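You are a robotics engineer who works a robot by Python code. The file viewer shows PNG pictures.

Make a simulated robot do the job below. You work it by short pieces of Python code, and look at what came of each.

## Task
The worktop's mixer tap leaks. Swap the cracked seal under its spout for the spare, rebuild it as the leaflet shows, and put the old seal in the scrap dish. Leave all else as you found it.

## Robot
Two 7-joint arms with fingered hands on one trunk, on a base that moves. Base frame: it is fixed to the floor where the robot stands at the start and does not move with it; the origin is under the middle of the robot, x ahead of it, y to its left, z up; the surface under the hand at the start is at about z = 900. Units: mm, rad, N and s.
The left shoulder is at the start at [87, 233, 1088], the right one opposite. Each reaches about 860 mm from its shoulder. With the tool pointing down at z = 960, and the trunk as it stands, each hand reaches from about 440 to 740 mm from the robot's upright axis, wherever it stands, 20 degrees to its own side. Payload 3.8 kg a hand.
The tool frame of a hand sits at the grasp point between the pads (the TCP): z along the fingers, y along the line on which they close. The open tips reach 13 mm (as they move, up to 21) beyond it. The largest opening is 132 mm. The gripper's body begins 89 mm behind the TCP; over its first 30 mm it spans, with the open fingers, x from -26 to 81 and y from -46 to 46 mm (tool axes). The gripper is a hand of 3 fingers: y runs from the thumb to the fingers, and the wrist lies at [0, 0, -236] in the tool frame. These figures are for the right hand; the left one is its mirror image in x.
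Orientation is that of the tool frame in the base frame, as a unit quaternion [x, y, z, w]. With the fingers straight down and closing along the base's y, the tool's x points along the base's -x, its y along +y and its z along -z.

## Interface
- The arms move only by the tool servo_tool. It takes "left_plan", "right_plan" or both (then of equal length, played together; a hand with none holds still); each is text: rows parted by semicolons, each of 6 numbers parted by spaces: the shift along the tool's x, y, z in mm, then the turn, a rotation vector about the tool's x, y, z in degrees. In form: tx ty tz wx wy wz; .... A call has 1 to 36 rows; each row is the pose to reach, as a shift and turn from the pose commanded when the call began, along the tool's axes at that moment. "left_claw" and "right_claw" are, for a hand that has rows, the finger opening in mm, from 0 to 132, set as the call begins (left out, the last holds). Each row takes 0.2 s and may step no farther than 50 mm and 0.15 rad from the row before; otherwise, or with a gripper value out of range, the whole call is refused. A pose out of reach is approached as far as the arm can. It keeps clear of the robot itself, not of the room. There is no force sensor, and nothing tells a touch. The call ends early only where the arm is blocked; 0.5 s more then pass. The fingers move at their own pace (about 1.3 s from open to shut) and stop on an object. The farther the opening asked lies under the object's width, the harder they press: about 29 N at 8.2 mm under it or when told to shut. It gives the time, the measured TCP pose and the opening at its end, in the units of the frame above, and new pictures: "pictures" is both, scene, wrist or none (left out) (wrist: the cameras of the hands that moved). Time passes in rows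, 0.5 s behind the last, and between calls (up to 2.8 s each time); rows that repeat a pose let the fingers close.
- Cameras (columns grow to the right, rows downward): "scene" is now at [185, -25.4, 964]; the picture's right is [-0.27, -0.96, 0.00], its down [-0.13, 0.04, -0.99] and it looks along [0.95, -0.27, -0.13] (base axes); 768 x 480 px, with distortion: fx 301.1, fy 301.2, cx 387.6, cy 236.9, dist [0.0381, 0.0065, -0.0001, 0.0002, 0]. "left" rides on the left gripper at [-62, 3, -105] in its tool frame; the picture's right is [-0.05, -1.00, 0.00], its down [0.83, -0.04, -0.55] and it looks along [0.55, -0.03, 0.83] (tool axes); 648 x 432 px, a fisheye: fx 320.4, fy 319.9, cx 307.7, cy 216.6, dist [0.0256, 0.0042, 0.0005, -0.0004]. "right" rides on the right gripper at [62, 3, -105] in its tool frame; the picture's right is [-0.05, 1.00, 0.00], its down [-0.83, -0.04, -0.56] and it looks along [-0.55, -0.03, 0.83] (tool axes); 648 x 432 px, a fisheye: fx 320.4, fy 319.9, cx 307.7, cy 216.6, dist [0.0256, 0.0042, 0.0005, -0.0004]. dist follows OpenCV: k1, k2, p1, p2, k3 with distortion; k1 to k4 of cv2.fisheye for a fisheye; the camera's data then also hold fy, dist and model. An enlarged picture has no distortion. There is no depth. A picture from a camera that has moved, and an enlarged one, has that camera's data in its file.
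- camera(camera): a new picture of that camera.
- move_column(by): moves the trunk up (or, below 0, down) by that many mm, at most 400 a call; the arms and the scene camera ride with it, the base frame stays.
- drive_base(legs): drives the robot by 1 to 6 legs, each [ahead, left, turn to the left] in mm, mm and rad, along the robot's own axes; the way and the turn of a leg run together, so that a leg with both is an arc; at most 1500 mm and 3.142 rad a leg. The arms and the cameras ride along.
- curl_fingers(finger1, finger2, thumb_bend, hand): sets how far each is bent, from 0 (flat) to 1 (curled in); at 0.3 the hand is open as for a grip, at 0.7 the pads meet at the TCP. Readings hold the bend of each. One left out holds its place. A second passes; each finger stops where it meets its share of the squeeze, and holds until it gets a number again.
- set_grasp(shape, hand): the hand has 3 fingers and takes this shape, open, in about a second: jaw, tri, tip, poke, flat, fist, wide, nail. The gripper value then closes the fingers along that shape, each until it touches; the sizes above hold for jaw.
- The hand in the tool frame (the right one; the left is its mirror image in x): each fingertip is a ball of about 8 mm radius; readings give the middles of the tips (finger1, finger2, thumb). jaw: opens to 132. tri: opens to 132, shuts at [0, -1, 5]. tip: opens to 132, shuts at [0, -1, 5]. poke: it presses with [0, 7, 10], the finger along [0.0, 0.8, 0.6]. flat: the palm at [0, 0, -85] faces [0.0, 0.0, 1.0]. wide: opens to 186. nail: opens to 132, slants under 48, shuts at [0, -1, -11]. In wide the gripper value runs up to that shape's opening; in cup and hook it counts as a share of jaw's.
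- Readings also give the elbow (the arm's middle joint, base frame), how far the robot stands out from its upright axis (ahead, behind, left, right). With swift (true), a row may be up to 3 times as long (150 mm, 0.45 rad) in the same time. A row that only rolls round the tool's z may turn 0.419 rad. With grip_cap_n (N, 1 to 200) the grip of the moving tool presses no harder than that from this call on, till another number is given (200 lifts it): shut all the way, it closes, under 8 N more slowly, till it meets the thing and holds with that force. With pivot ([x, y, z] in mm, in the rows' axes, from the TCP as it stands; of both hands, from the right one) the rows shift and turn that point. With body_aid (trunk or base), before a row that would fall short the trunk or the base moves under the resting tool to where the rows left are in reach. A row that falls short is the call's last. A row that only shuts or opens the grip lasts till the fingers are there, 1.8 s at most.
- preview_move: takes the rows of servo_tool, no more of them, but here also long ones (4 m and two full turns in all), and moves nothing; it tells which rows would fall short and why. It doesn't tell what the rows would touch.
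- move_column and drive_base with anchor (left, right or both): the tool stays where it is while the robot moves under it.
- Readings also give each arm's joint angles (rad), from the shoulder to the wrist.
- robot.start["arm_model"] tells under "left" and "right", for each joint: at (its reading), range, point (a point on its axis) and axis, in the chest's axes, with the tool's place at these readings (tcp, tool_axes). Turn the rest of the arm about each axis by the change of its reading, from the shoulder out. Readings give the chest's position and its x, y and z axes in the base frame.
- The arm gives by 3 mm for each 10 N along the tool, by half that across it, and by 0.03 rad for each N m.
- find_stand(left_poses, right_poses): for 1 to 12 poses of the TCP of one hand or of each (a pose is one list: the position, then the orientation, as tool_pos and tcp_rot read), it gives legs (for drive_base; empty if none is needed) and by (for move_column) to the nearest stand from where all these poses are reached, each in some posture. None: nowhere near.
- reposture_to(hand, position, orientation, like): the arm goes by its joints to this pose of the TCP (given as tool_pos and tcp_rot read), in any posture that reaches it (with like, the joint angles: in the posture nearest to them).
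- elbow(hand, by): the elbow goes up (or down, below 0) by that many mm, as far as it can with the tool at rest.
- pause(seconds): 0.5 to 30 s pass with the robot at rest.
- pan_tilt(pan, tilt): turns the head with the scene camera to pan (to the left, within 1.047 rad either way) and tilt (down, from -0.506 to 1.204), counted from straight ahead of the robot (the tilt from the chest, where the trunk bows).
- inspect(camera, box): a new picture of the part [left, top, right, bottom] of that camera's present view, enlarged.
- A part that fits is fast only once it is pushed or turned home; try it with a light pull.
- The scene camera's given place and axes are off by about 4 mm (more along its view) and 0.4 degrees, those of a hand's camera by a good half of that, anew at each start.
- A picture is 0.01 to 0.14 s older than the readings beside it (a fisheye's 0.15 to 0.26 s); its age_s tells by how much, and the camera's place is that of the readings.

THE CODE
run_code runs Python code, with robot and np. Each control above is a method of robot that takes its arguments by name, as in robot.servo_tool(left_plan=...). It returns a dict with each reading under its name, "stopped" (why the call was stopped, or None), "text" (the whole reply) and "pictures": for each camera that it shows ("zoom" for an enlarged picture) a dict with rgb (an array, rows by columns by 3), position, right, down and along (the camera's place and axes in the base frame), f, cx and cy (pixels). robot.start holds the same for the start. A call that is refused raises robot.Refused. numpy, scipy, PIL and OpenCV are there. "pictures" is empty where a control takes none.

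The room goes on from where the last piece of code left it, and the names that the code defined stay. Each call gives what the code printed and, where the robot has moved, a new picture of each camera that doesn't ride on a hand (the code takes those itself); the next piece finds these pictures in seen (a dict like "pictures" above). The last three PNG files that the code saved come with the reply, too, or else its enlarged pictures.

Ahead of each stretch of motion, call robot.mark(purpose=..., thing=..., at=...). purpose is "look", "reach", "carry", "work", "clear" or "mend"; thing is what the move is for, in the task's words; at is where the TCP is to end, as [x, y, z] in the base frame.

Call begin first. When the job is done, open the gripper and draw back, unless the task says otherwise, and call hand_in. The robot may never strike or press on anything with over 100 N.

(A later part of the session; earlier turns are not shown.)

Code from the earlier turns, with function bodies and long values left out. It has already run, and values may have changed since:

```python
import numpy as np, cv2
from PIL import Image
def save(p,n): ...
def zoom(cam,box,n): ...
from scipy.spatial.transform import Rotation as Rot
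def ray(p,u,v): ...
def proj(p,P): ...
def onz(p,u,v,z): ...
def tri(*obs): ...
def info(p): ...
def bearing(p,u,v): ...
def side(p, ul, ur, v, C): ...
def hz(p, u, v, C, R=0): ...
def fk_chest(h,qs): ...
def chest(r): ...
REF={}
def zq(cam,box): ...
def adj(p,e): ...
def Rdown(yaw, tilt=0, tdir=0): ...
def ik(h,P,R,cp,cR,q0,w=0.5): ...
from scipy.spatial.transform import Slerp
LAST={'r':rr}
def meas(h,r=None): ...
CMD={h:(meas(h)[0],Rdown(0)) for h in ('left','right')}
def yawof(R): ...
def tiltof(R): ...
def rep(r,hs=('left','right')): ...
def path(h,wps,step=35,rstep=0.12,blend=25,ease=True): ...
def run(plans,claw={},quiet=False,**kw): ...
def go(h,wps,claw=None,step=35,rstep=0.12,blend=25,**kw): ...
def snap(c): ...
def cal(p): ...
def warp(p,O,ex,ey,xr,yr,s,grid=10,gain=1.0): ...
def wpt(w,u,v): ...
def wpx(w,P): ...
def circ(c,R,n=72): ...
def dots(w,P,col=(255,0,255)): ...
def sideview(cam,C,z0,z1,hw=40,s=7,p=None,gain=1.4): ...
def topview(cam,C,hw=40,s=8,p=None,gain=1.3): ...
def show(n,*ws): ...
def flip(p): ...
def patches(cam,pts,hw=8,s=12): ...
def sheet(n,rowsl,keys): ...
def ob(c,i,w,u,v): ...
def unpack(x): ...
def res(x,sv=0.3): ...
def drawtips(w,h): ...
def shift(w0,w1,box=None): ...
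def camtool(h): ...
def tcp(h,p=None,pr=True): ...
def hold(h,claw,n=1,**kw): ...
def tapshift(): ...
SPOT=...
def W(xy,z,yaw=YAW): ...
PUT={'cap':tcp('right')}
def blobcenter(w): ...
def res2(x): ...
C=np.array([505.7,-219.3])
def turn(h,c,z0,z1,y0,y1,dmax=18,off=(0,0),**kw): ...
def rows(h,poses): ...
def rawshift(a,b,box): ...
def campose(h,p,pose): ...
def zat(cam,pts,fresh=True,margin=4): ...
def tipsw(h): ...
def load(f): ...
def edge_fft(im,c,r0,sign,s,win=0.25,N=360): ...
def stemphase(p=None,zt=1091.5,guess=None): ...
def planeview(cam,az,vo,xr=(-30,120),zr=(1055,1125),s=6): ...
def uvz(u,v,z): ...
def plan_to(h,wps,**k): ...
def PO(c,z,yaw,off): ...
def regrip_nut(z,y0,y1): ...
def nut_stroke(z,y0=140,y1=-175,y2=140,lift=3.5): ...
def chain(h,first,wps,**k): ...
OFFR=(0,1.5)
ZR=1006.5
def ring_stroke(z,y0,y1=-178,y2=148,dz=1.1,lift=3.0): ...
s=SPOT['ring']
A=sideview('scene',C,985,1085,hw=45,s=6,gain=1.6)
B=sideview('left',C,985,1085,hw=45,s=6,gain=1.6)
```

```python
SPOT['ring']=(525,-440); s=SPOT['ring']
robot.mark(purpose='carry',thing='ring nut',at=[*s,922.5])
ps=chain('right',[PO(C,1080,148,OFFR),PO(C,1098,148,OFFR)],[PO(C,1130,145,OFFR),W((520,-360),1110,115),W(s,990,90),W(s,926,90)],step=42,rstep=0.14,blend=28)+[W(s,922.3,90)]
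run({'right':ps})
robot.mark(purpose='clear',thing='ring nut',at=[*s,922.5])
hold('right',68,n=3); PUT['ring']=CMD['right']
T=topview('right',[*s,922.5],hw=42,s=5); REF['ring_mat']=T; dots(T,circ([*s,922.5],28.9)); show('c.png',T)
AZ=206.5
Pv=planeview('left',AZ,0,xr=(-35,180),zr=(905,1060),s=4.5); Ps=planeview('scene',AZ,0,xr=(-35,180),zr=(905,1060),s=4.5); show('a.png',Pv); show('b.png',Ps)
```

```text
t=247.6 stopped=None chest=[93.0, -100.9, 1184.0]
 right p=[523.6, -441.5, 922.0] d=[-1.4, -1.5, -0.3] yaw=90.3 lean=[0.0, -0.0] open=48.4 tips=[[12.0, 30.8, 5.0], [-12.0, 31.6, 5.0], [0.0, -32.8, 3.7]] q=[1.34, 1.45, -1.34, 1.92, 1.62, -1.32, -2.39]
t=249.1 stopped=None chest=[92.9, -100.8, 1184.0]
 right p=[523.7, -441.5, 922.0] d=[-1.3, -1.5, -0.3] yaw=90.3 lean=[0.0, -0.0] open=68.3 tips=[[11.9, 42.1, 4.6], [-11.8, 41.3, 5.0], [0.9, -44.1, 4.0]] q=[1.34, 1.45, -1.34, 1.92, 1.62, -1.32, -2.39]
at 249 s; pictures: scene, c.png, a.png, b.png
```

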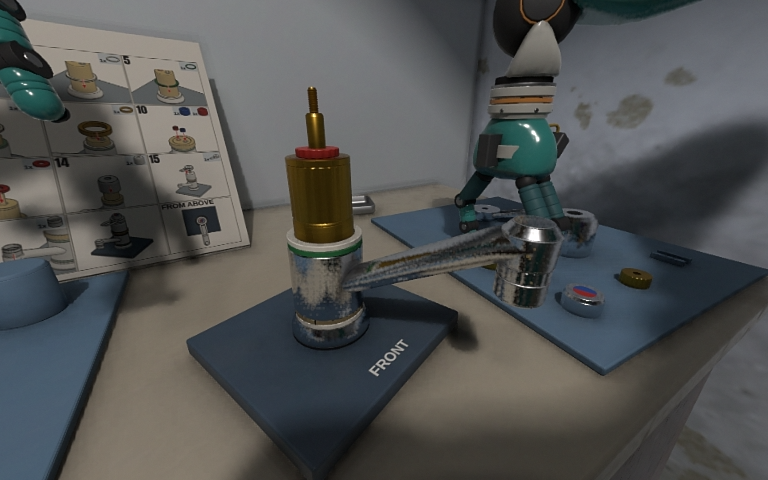

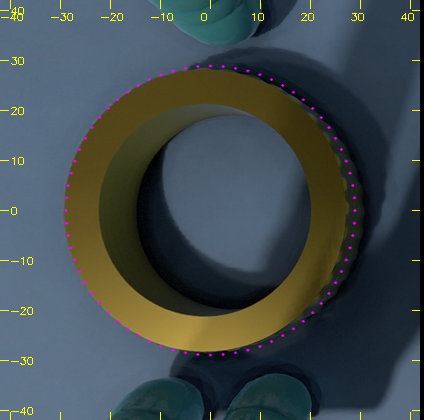

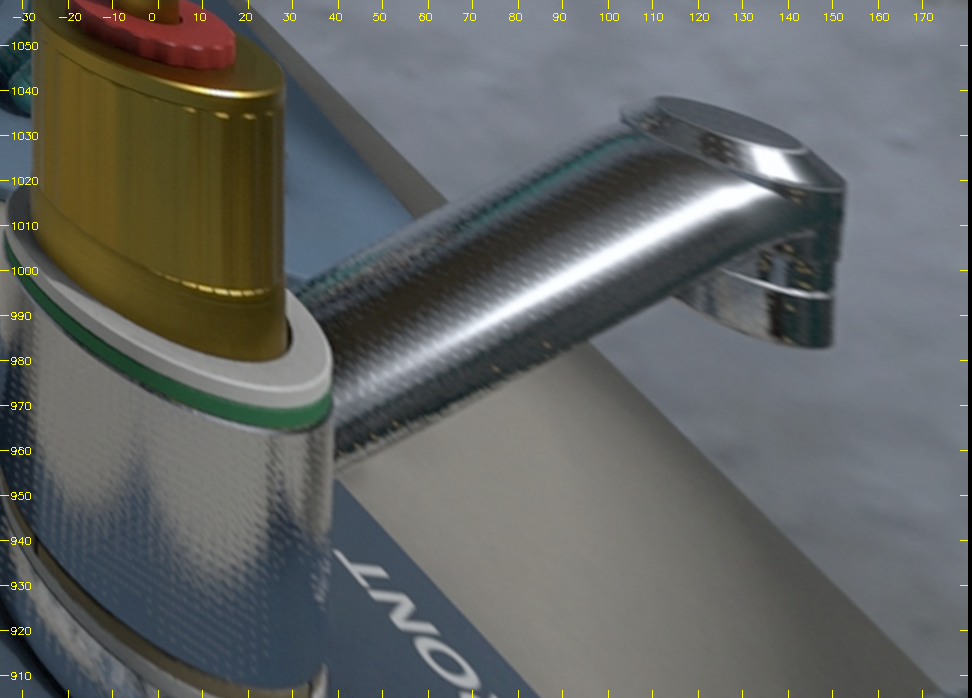

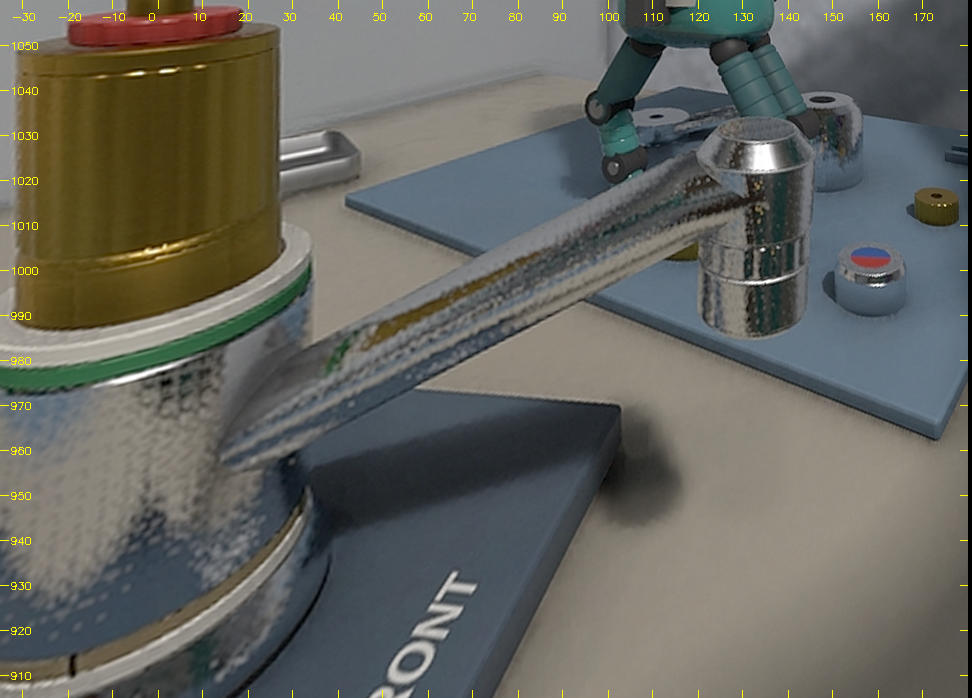

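```python
# correct the resting left camera by the fixed tap foot
def leftfix():
    w0=sideview('scene',C,886,930,hw=38,p=REF['A3'])
    w0=sideview('left',C,886,930,hw=38,p=REF['B3']); w1=sideview('left',C,886,930,hw=38); return shift(w0,w1)
print(leftfix())
oa=ob('l',0,Pv,730,124); pl_=dict(Pv['p']); d=Pv['p']['position']-np.r_[C,Pv['p']['position'][2]]; d/=np.linalg.norm(d); exl=np.array([-d[1],d[0],0]); pl_['position']=pl_['position']+2.3*exl
ob_=ob('s',0,Ps,756,130)
H,e=tri((pl_,oa[3],oa[4]),(Ps['p'],ob_[3],ob_[4])); print(H,e,exl); dH=H[:2]-C; AZ=np.degrees(np.arctan2(dH[1],dH[0]))%360; print(AZ,np.linalg.norm(dH))
Ps=planeview('scene',AZ,0,xr=(-35,160),zr=(925,1045),s=5.5)
U=np.array([np.cos(np.radians(AZ)),np.sin(np.radians(AZ)),0]); Vv=np.array([U[1],-U[0],0])
def tubedots(w,z0=956.8,sl=26.3,r=10.7):
    t=U*np.cos(np.radians(sl))+np.array([0,0,np.sin(np.radians(sl))])
    for uu in range(35,120,6):
        P=uvz(uu,0,z0+uu*np.tan(np.radians(sl))); n=np.cross(t,P-w['p']['position']); n/=np.linalg.norm(n); dots(w,[P+r*n,P-r*n])
tubedots(Ps); show('a.png',Ps)
cp,cR=chest(LAST['r'])
def spoutR(roll=75,sl=24):
    t=U*np.cos(np.radians(sl))+np.array([0,0,np.sin(np.radians(sl))]); n=np.cross(Vv,t); n*=np.sign(n[2])
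    b=np.cos(np.radians(roll))*n-np.sin(np.radians(roll))*Vv; y=np.cross(-b,t); return np.stack([t,y,-b],1)
Rs=spoutR(); print(Rs)
for dz in (0,160):
    q,e,el=ik('right',uvz(59,0,986+dz),Rs,cp,cR,LAST['r']['right_joint angles']); print(q.round(2),e,el.round())
```

```text
(np.float32(-1.74), np.float32(-0.43), 0.97)
[ 387.1451 -279.3637 1030.7845] [0.05, 0.05] [-0.9573  0.2892  0.    ]
206.8682277980492 132.90193445430225
[[-0.8149  0.2335 -0.5304]
 [-0.4129  0.4084  0.8141]
 [ 0.4067  0.8824 -0.2364]]
[ 0.71  0.91 -0.54  1.55  2.4  -1.65 -1.07] 0.0009868123557496365 [ 307. -563. 1031.]
[ 0.87  0.91 -0.27  1.67  2.51 -1.7  -0.64] 0.0010852833134966133 [ 339. -556. 1066.]
at 249 s; pictures: a.png
```

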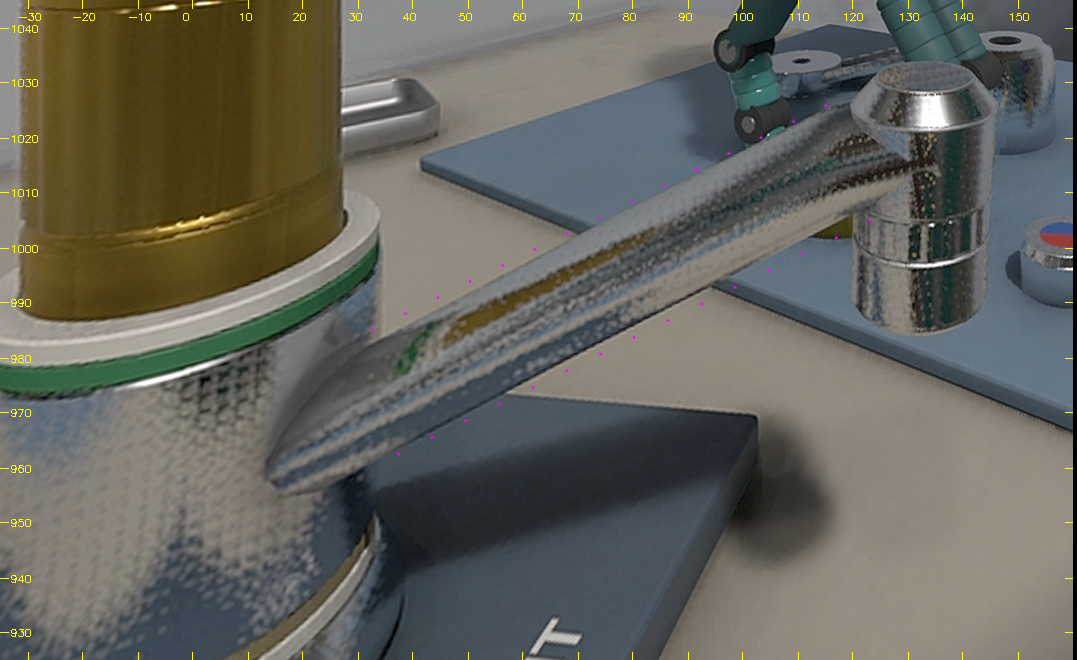

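```python
Rs=spoutR(76,26); U0=59; PS0=uvz(U0,0,985.6)-Rs@np.array([0,0,3.0])
Rmid=Slerp([0,1],Rot.from_matrix([Rdown(90),Rs]))(0.25).as_matrix()
wps=[W(s,965,90),(np.array([510,-420,1025.]),Rmid),(PS0-70*Rs[:,2],Rs),(PS0-30*Rs[:,2],Rs)]
ps=path('right',wps,step=35,rstep=0.13,blend=22); print(len(ps),robot.preview_move(right_plan=rows('right',ps+[(PS0,Rs)]))['text'])
robot.mark(purpose='reach',thing='spout',at=PS0.tolist())
r=run({'right':ps},{'right':36}); print(r['right_elbow'])
Rn=snap('right'); Ln=snap('left'); Image.fromarray(np.hstack([flip(Rn),flip(Ln)])).save('a.png')
```

```text
19 every row is in reach
right fingertips at the last pose, as now bent (base frame): [[454.0, -233.0, 1027.0], [473.0, -223.0, 1017.0], [441.0, -264.0, 947.0]]
t=253.5 stopped=None chest=[93.4, -100.8, 1183.7]
 right p=[470.9, -273.5, 993.7] d=[0.2, -0.6, 0.9] yaw=-33.8 lean=[-0.53, 0.82] open=36.1 tips=[[13.1, 25.9, 4.8], [-12.1, 26.5, 5.4], [0.0, -26.8, 3.3]] q=[1.04, 1.14, -1.13, 1.46, 2.78, -1.56, -1.38]
[335.0, -583.4, 1125.8]
at 254 s; pictures: scene, a.png
```

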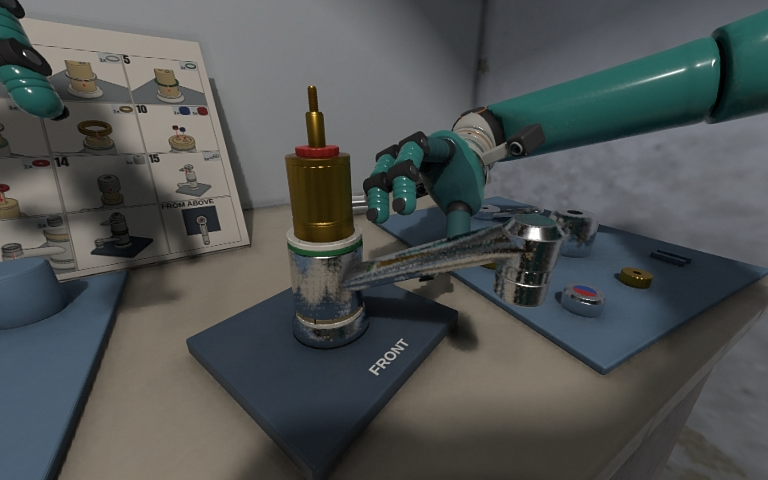

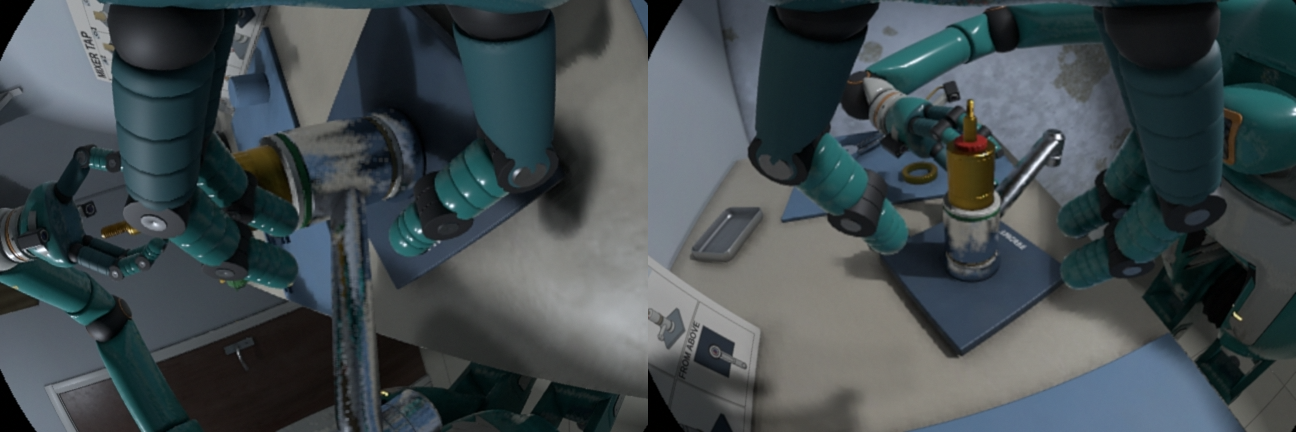

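```python
ps_=snap('scene'); pl=snap('left'); pr=snap('right')
Image.fromarray(ps_['rgb']).save('a.png')
show('b.png',pl['rgb'],pr['rgb'])
w1=sideview('scene',C,900,1100,hw=130,s=4); w2=sideview('left',C,900,1100,hw=100,s=4)
show('c.png',w1,w2)
```

```text
at 254 s; pictures: a.png, b.png, c.png
```

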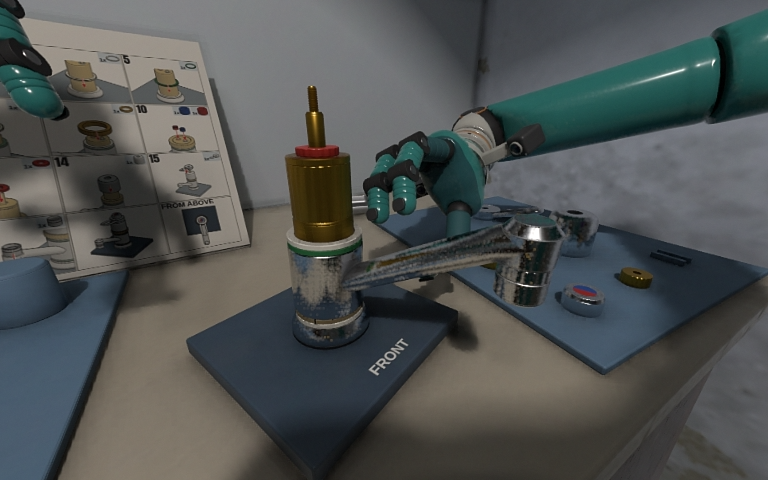

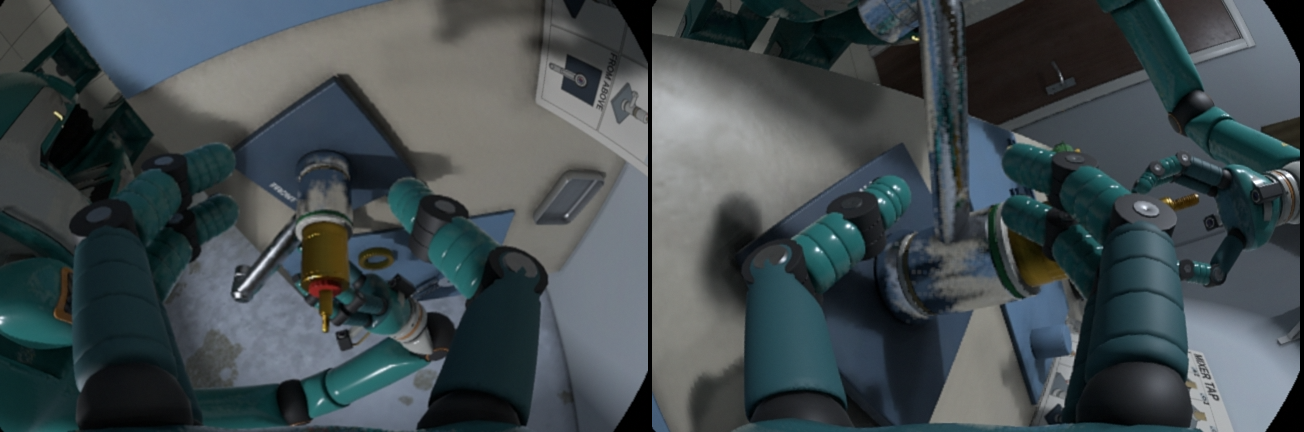

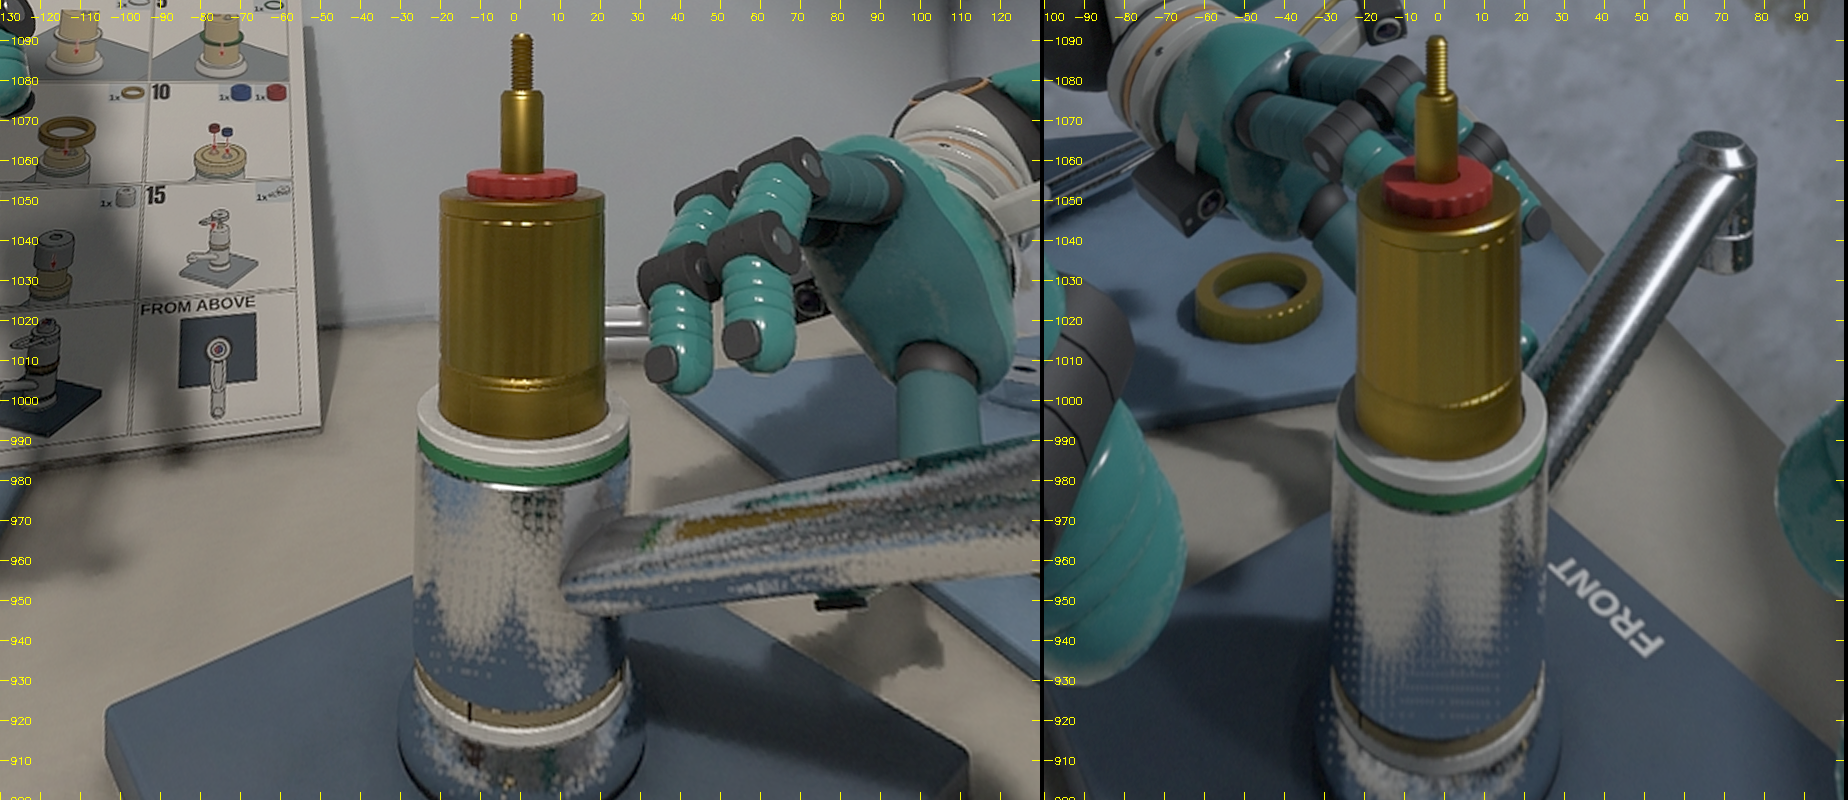

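```python
ps=path('right',[(PS0,Rs)],step=15)
ps=chain('right',ps,[(PS0+[0,0,165],Rs)],step=20)
print(robot.preview_move(right_plan=rows('right',ps))['text'])
cp,cR=chest(LAST['r'])
q0=np.array(LAST['r']['right_joint angles']) if 'right_joint angles' in LAST['r'] else None
print(list(LAST['r'].keys()))
for j in robot.start['arm_model']['right']['joints'] if isinstance(robot.start['arm_model']['right'],dict) and 'joints' in robot.start['arm_model']['right'] else [robot.start['arm_model']['right']]: print(j)
```

```text
every row is in reach
right fingertips at the last pose, as now bent (base frame): [[449.0, -239.0, 1178.0], [469.0, -229.0, 1168.0], [445.0, -257.0, 1127.0]]
['stopped', 'text', 't', 'left_tool_pos', 'left_tcp_rot', 'left_opening', 'left_shape', 'left_bend', 'left_fingertips', 'left_joint angles', 'left_elbow', 'right_tool_pos', 'right_tcp_rot', 'right_opening', 'right_shape', 'right_bend', 'right_fingertips', 'right_joint angles', 'right_elbow', "right joints allow a turn about the tool's z of", 'trunk travel left (down, up)', 'robot x, y, heading', 'stands out', 'chest position', 'chest axes', 'head pan, tilt', 'pictures']
{'at': [0.69028, 1.95826, 0.36792, 2.0642, 2.17869, -1.86279, -0.75992], 'range': [[-1.15192, 2.96706], [-0.40143, 2.56563], [-2.56563, 2.56563], [0.03491, 2.51327], [-2.86234, 2.86234], [-2.00713, 2.00713], [-3.00197, 3.00197]], 'point': [[20.0, -173.9, 0.0], [33.0, -241.5, 4.5], [27.6, -331.7, 39.2], [29.6, -533.4, 144.4], [78.7, -487.6, 218.1], [171.7, -347.1, 330.2], [196.4, -347.1, 281.1]], 'axis': [[0.0, -0.9553, 0.2955], [-0.7711, -0.1882, -0.6083], [-0.0556, -0.9318, 0.3588], [-0.8692, 0.222, 0.4419], [0.4591, 0.6943, 0.5542], [0.6473, -0.6887, 0.3266], [0.4506, 0.0001, -0.8927]], 'slides': [False, False, False, False, False,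 False, False], 'tcp': [278.2, -347.0, 119.3], 'tool_axes': [[-0.8927, -0.0002, -0.4506], [-0.0002, 1.0, 0.0], [0.4506, 0.0001, -0.8927]]}
at 254 s; pictures: scene
```

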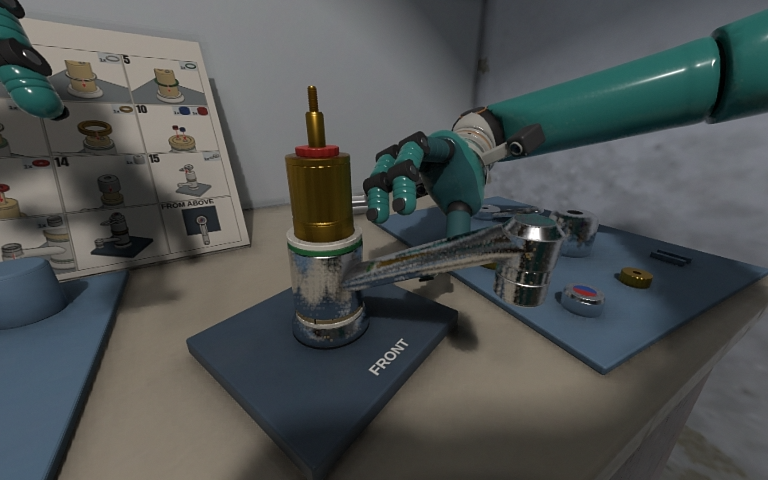

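```python
robot.mark(purpose='reach',thing='spout',at=list(map(float,PS0)))
r=go('right',[(PS0,Rs)],step=12)
w1=sideview('scene',C,900,1100,hw=130,s=4); w2=sideview('left',C,900,1100,hw=100,s=4)
show('c.png',w1,w2)
pr=snap('right'); Image.fromarray(pr['rgb']).resize((1296,864),Image.LANCZOS).save('b.png')
```

```text
t=254.8 stopped=None chest=[93.4, -101.7, 1184.5]
 right p=[455.0, -249.2, 986.6] d=[0.3, -0.8, 0.3] yaw=-33.8 lean=[-0.53, 0.82] open=35.6 tips=[[13.1, 25.9, 4.8], [-11.8, 24.6, 5.3], [0.0, -26.8, 3.3]] q=[0.94, 1.1, -1.0, 1.54, 2.69, -1.5, -1.3]
at 255 s; pictures: scene, c.png, b.png
```

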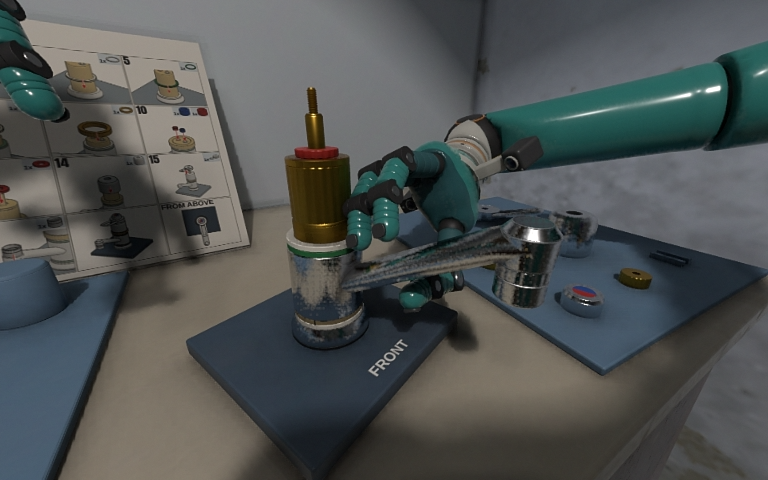

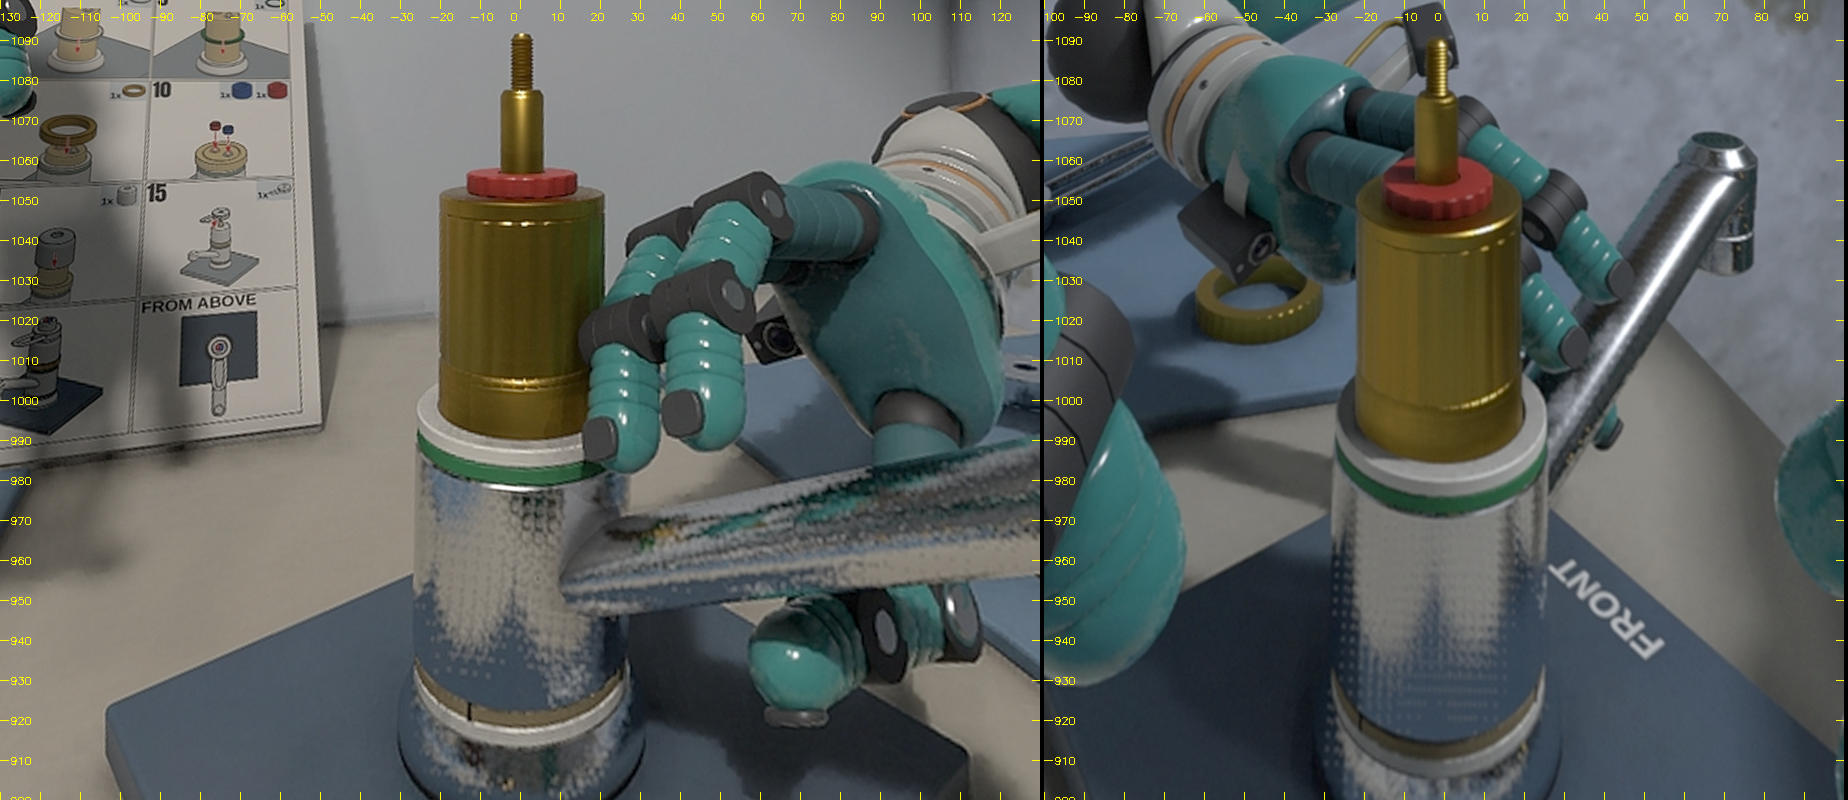

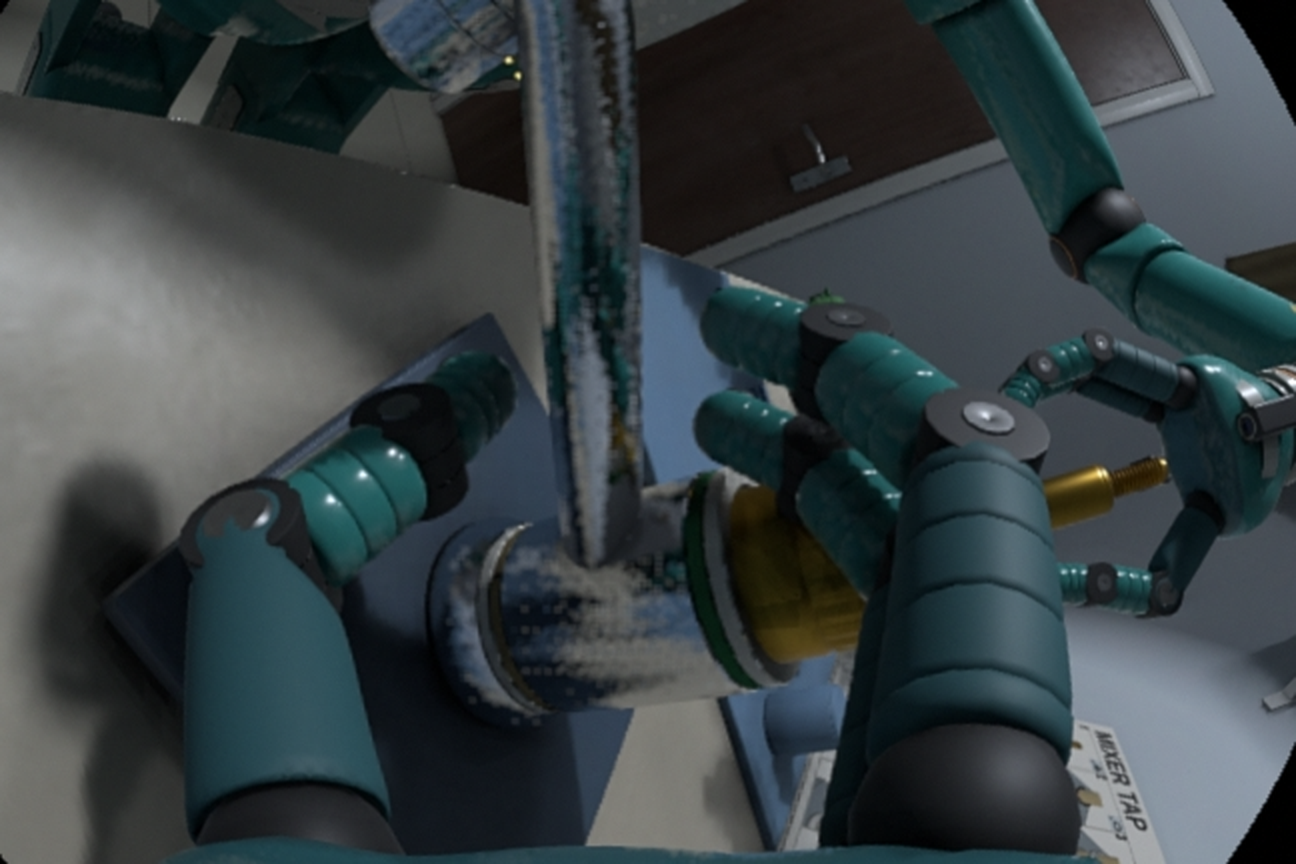

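```python
def tube(u): return uvz(u,0,985.6+(u-59)*np.tan(np.radians(28.6)))
wl=sideview('left',uvz(50,0,0)[:2],940,1060,hw=60,s=8); ws=sideview('scene',uvz(50,0,0)[:2],940,1060,hw=60,s=8)
for w in (wl,ws):
    drawtips(w,'right'); dots(w,[tube(u) for u in range(28,120,4)])
show('c.png',ws,wl)
```

```text
at 255 s; pictures: c.png
```

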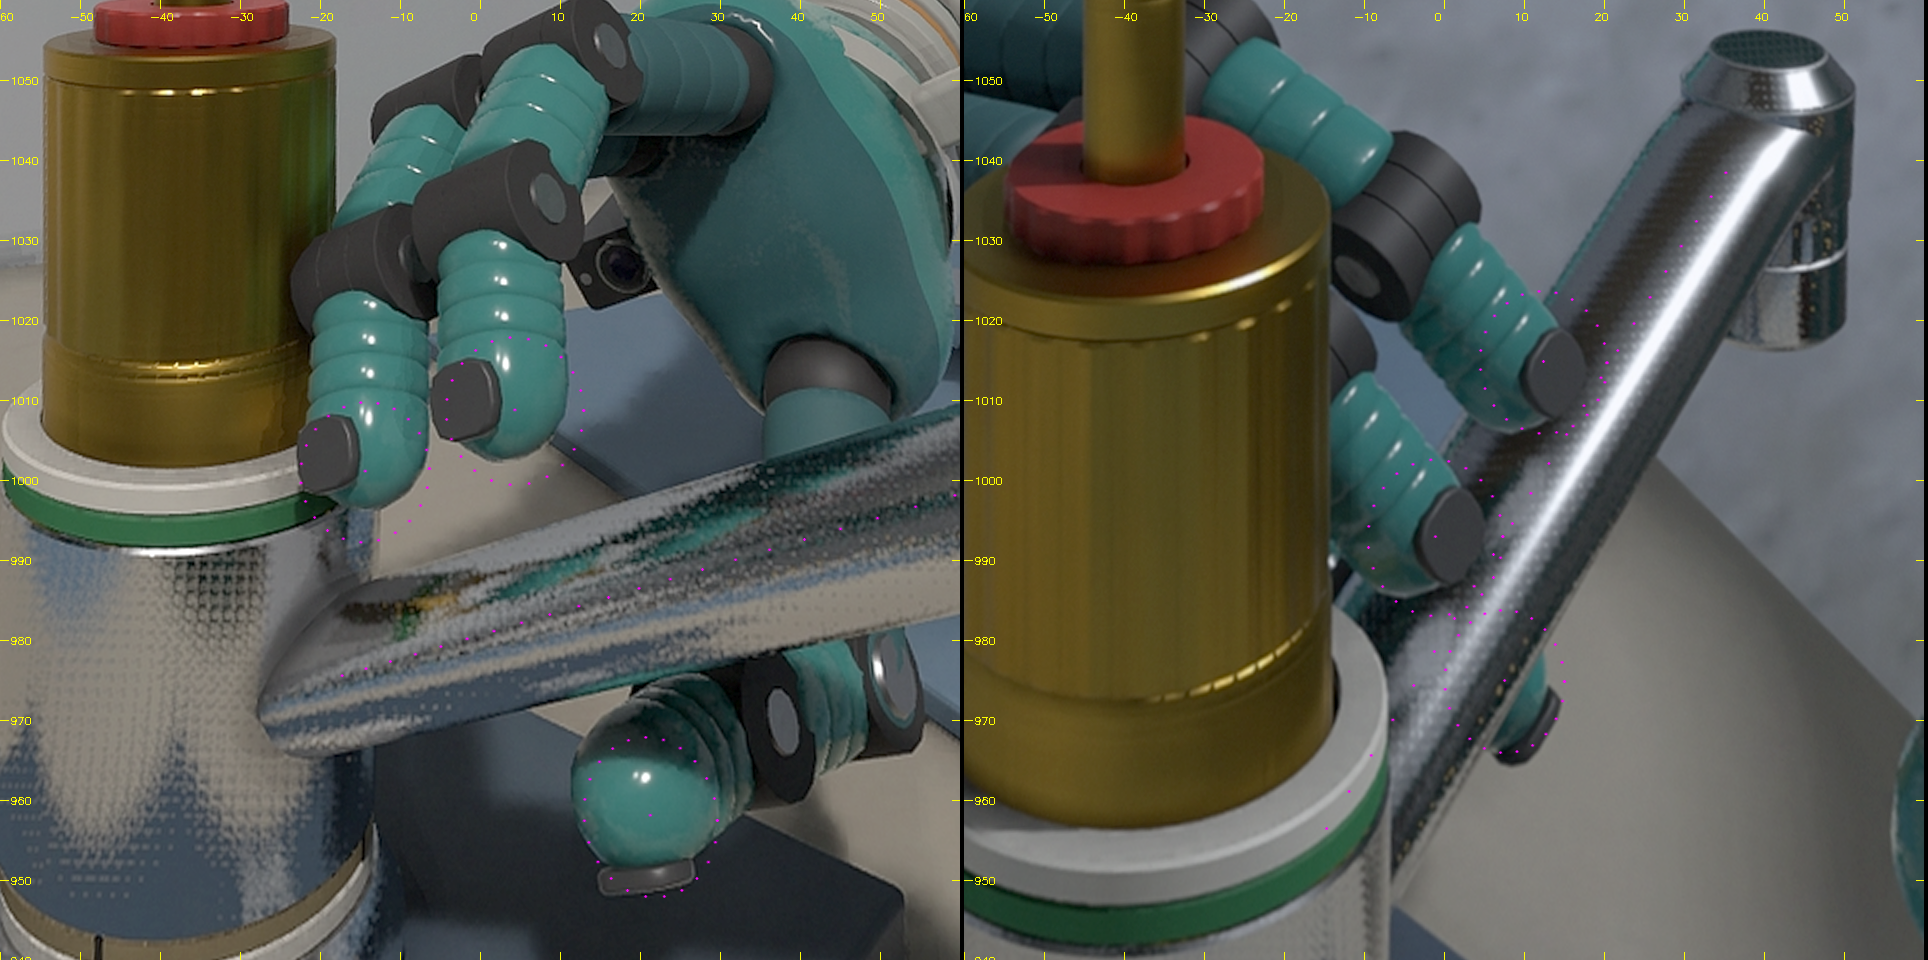

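```python
REF['sp_home_scene']=sideview('scene',C,900,1100,hw=130,s=4); REF['sp_home_left']=sideview('left',C,900,1100,hw=100,s=4)
PS1=PS0+Rs@np.array([1.5,-2.0,1.0])
r=run({'right':[(PS1,Rs)]*4},{'right':4})
wl=sideview('left',uvz(50,0,0)[:2],920,1060,hw=70,s=6); ws=sideview('scene',uvz(50,0,0)[:2],920,1060,hw=80,s=6)
show('c.png',ws,wl)
pr=snap('right'); REF['sp_grip_right']=pr; Image.fromarray(pr['rgb']).resize((1296,864),Image.LANCZOS).save('b.png')
```

```text
t=256.1 stopped=None chest=[93.5, -101.5, 1184.5]
 right p=[453.4, -247.8, 983.6] d=[1.0, 1.2, -1.3] yaw=-33.9 lean=[-0.532, 0.819] open=17.2 tips=[[12.3, 15.3, 4.2], [-11.5, 14.3, 5.1], [0.5, -16.2, 2.8]] q=[0.92, 1.09, -0.96, 1.55, 2.67, -1.5, -1.28]
at 256 s; pictures: scene, c.png, b.png
```

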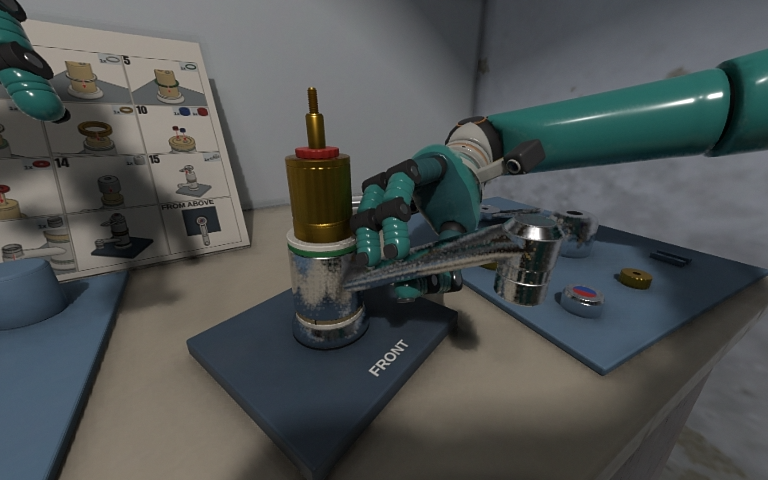

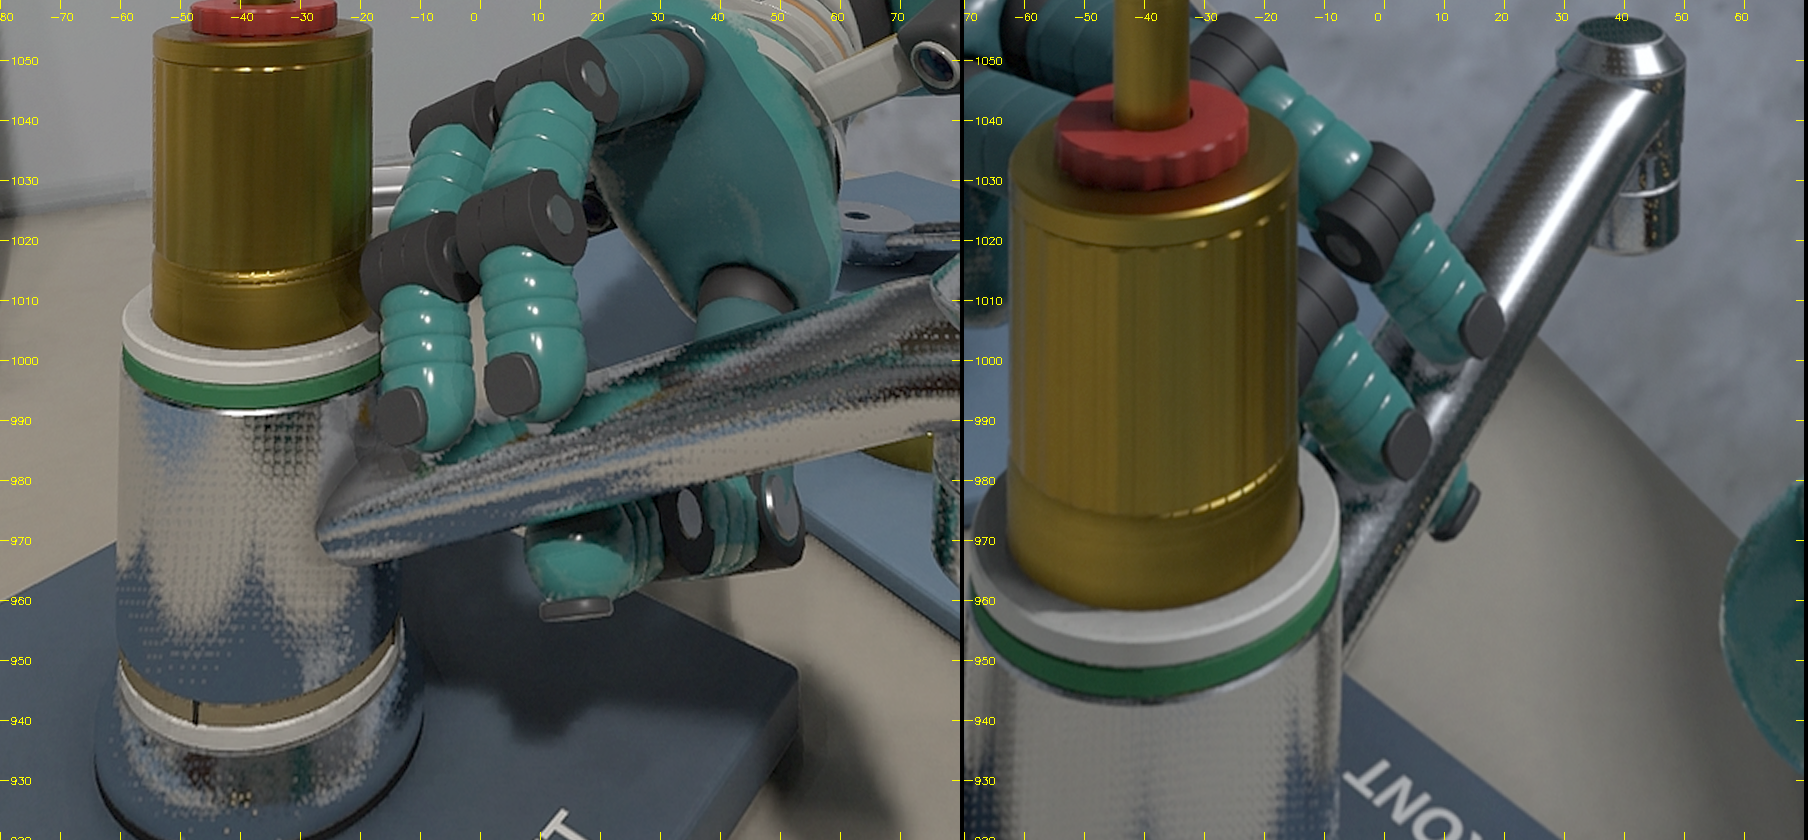

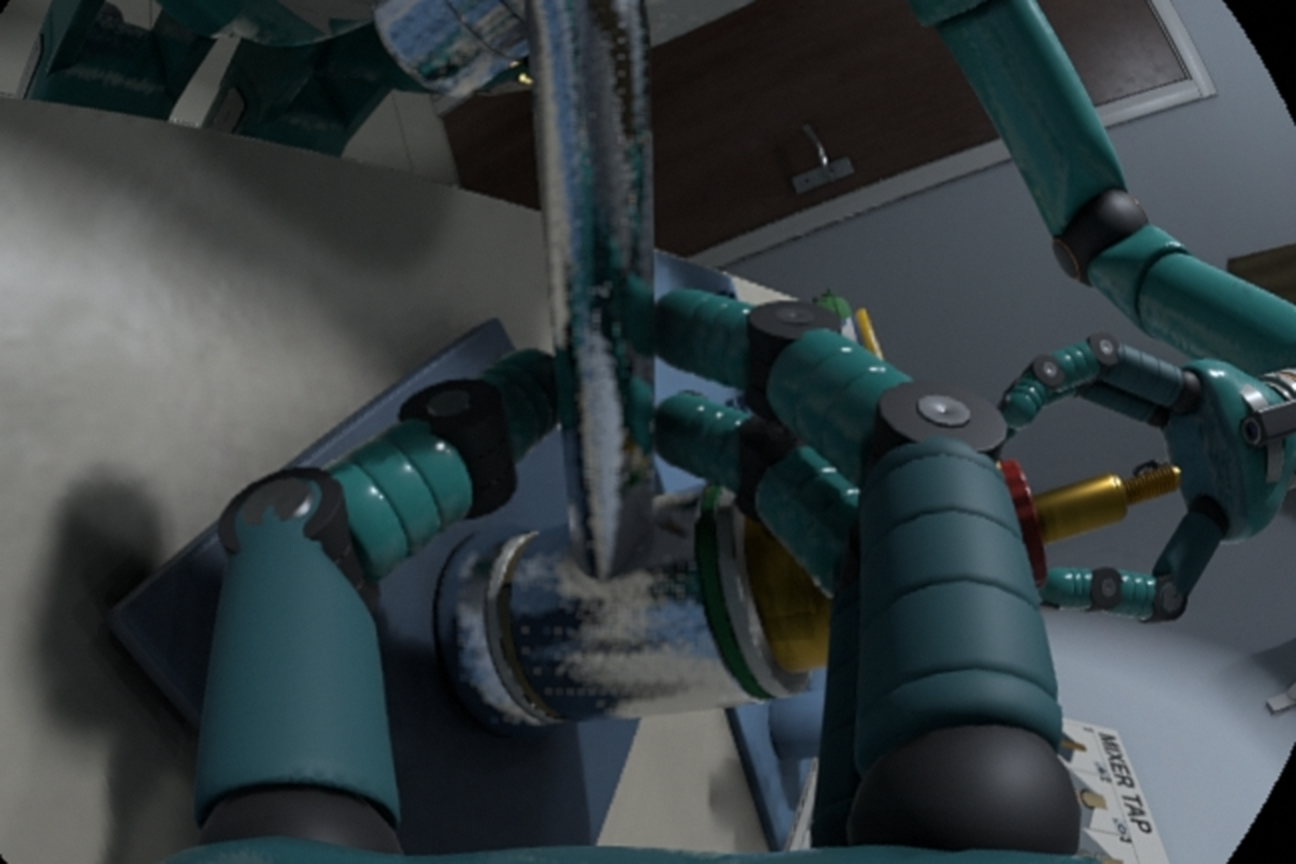

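```python
robot.mark(purpose='work',thing='spout',at=list(map(float,PS1+[0,0,165])))
r=run({'right':[(PS1+[0,0,z],Rs) for z in (1.5,4,7,11,15)]})
w1=sideview('scene',C,900,1100,hw=130,s=4); w2=sideview('left',C,900,1100,hw=100,s=4)
REF['sp15']=(w1,w2)
show('c.png',w1,w2)
pr=snap('right'); Image.fromarray(pr['rgb']).resize((1296,864),Image.LANCZOS).save('b.png')
```

```text
t=257.6 stopped=None chest=[93.3, -99.8, 1183.7]
 right p=[452.4, -249.0, 999.9] d=[0.0, 0.0, -0.0] yaw=-33.6 lean=[-0.53, 0.82] open=17.0 tips=[[11.1, 15.8, 5.1], [-11.5, 14.3, 5.1], [0.5, -16.2, 2.8]] q=[0.86, 1.07, -0.82, 1.57, 2.61, -1.54, -1.19]
at 258 s; pictures: scene, c.png, b.png
```

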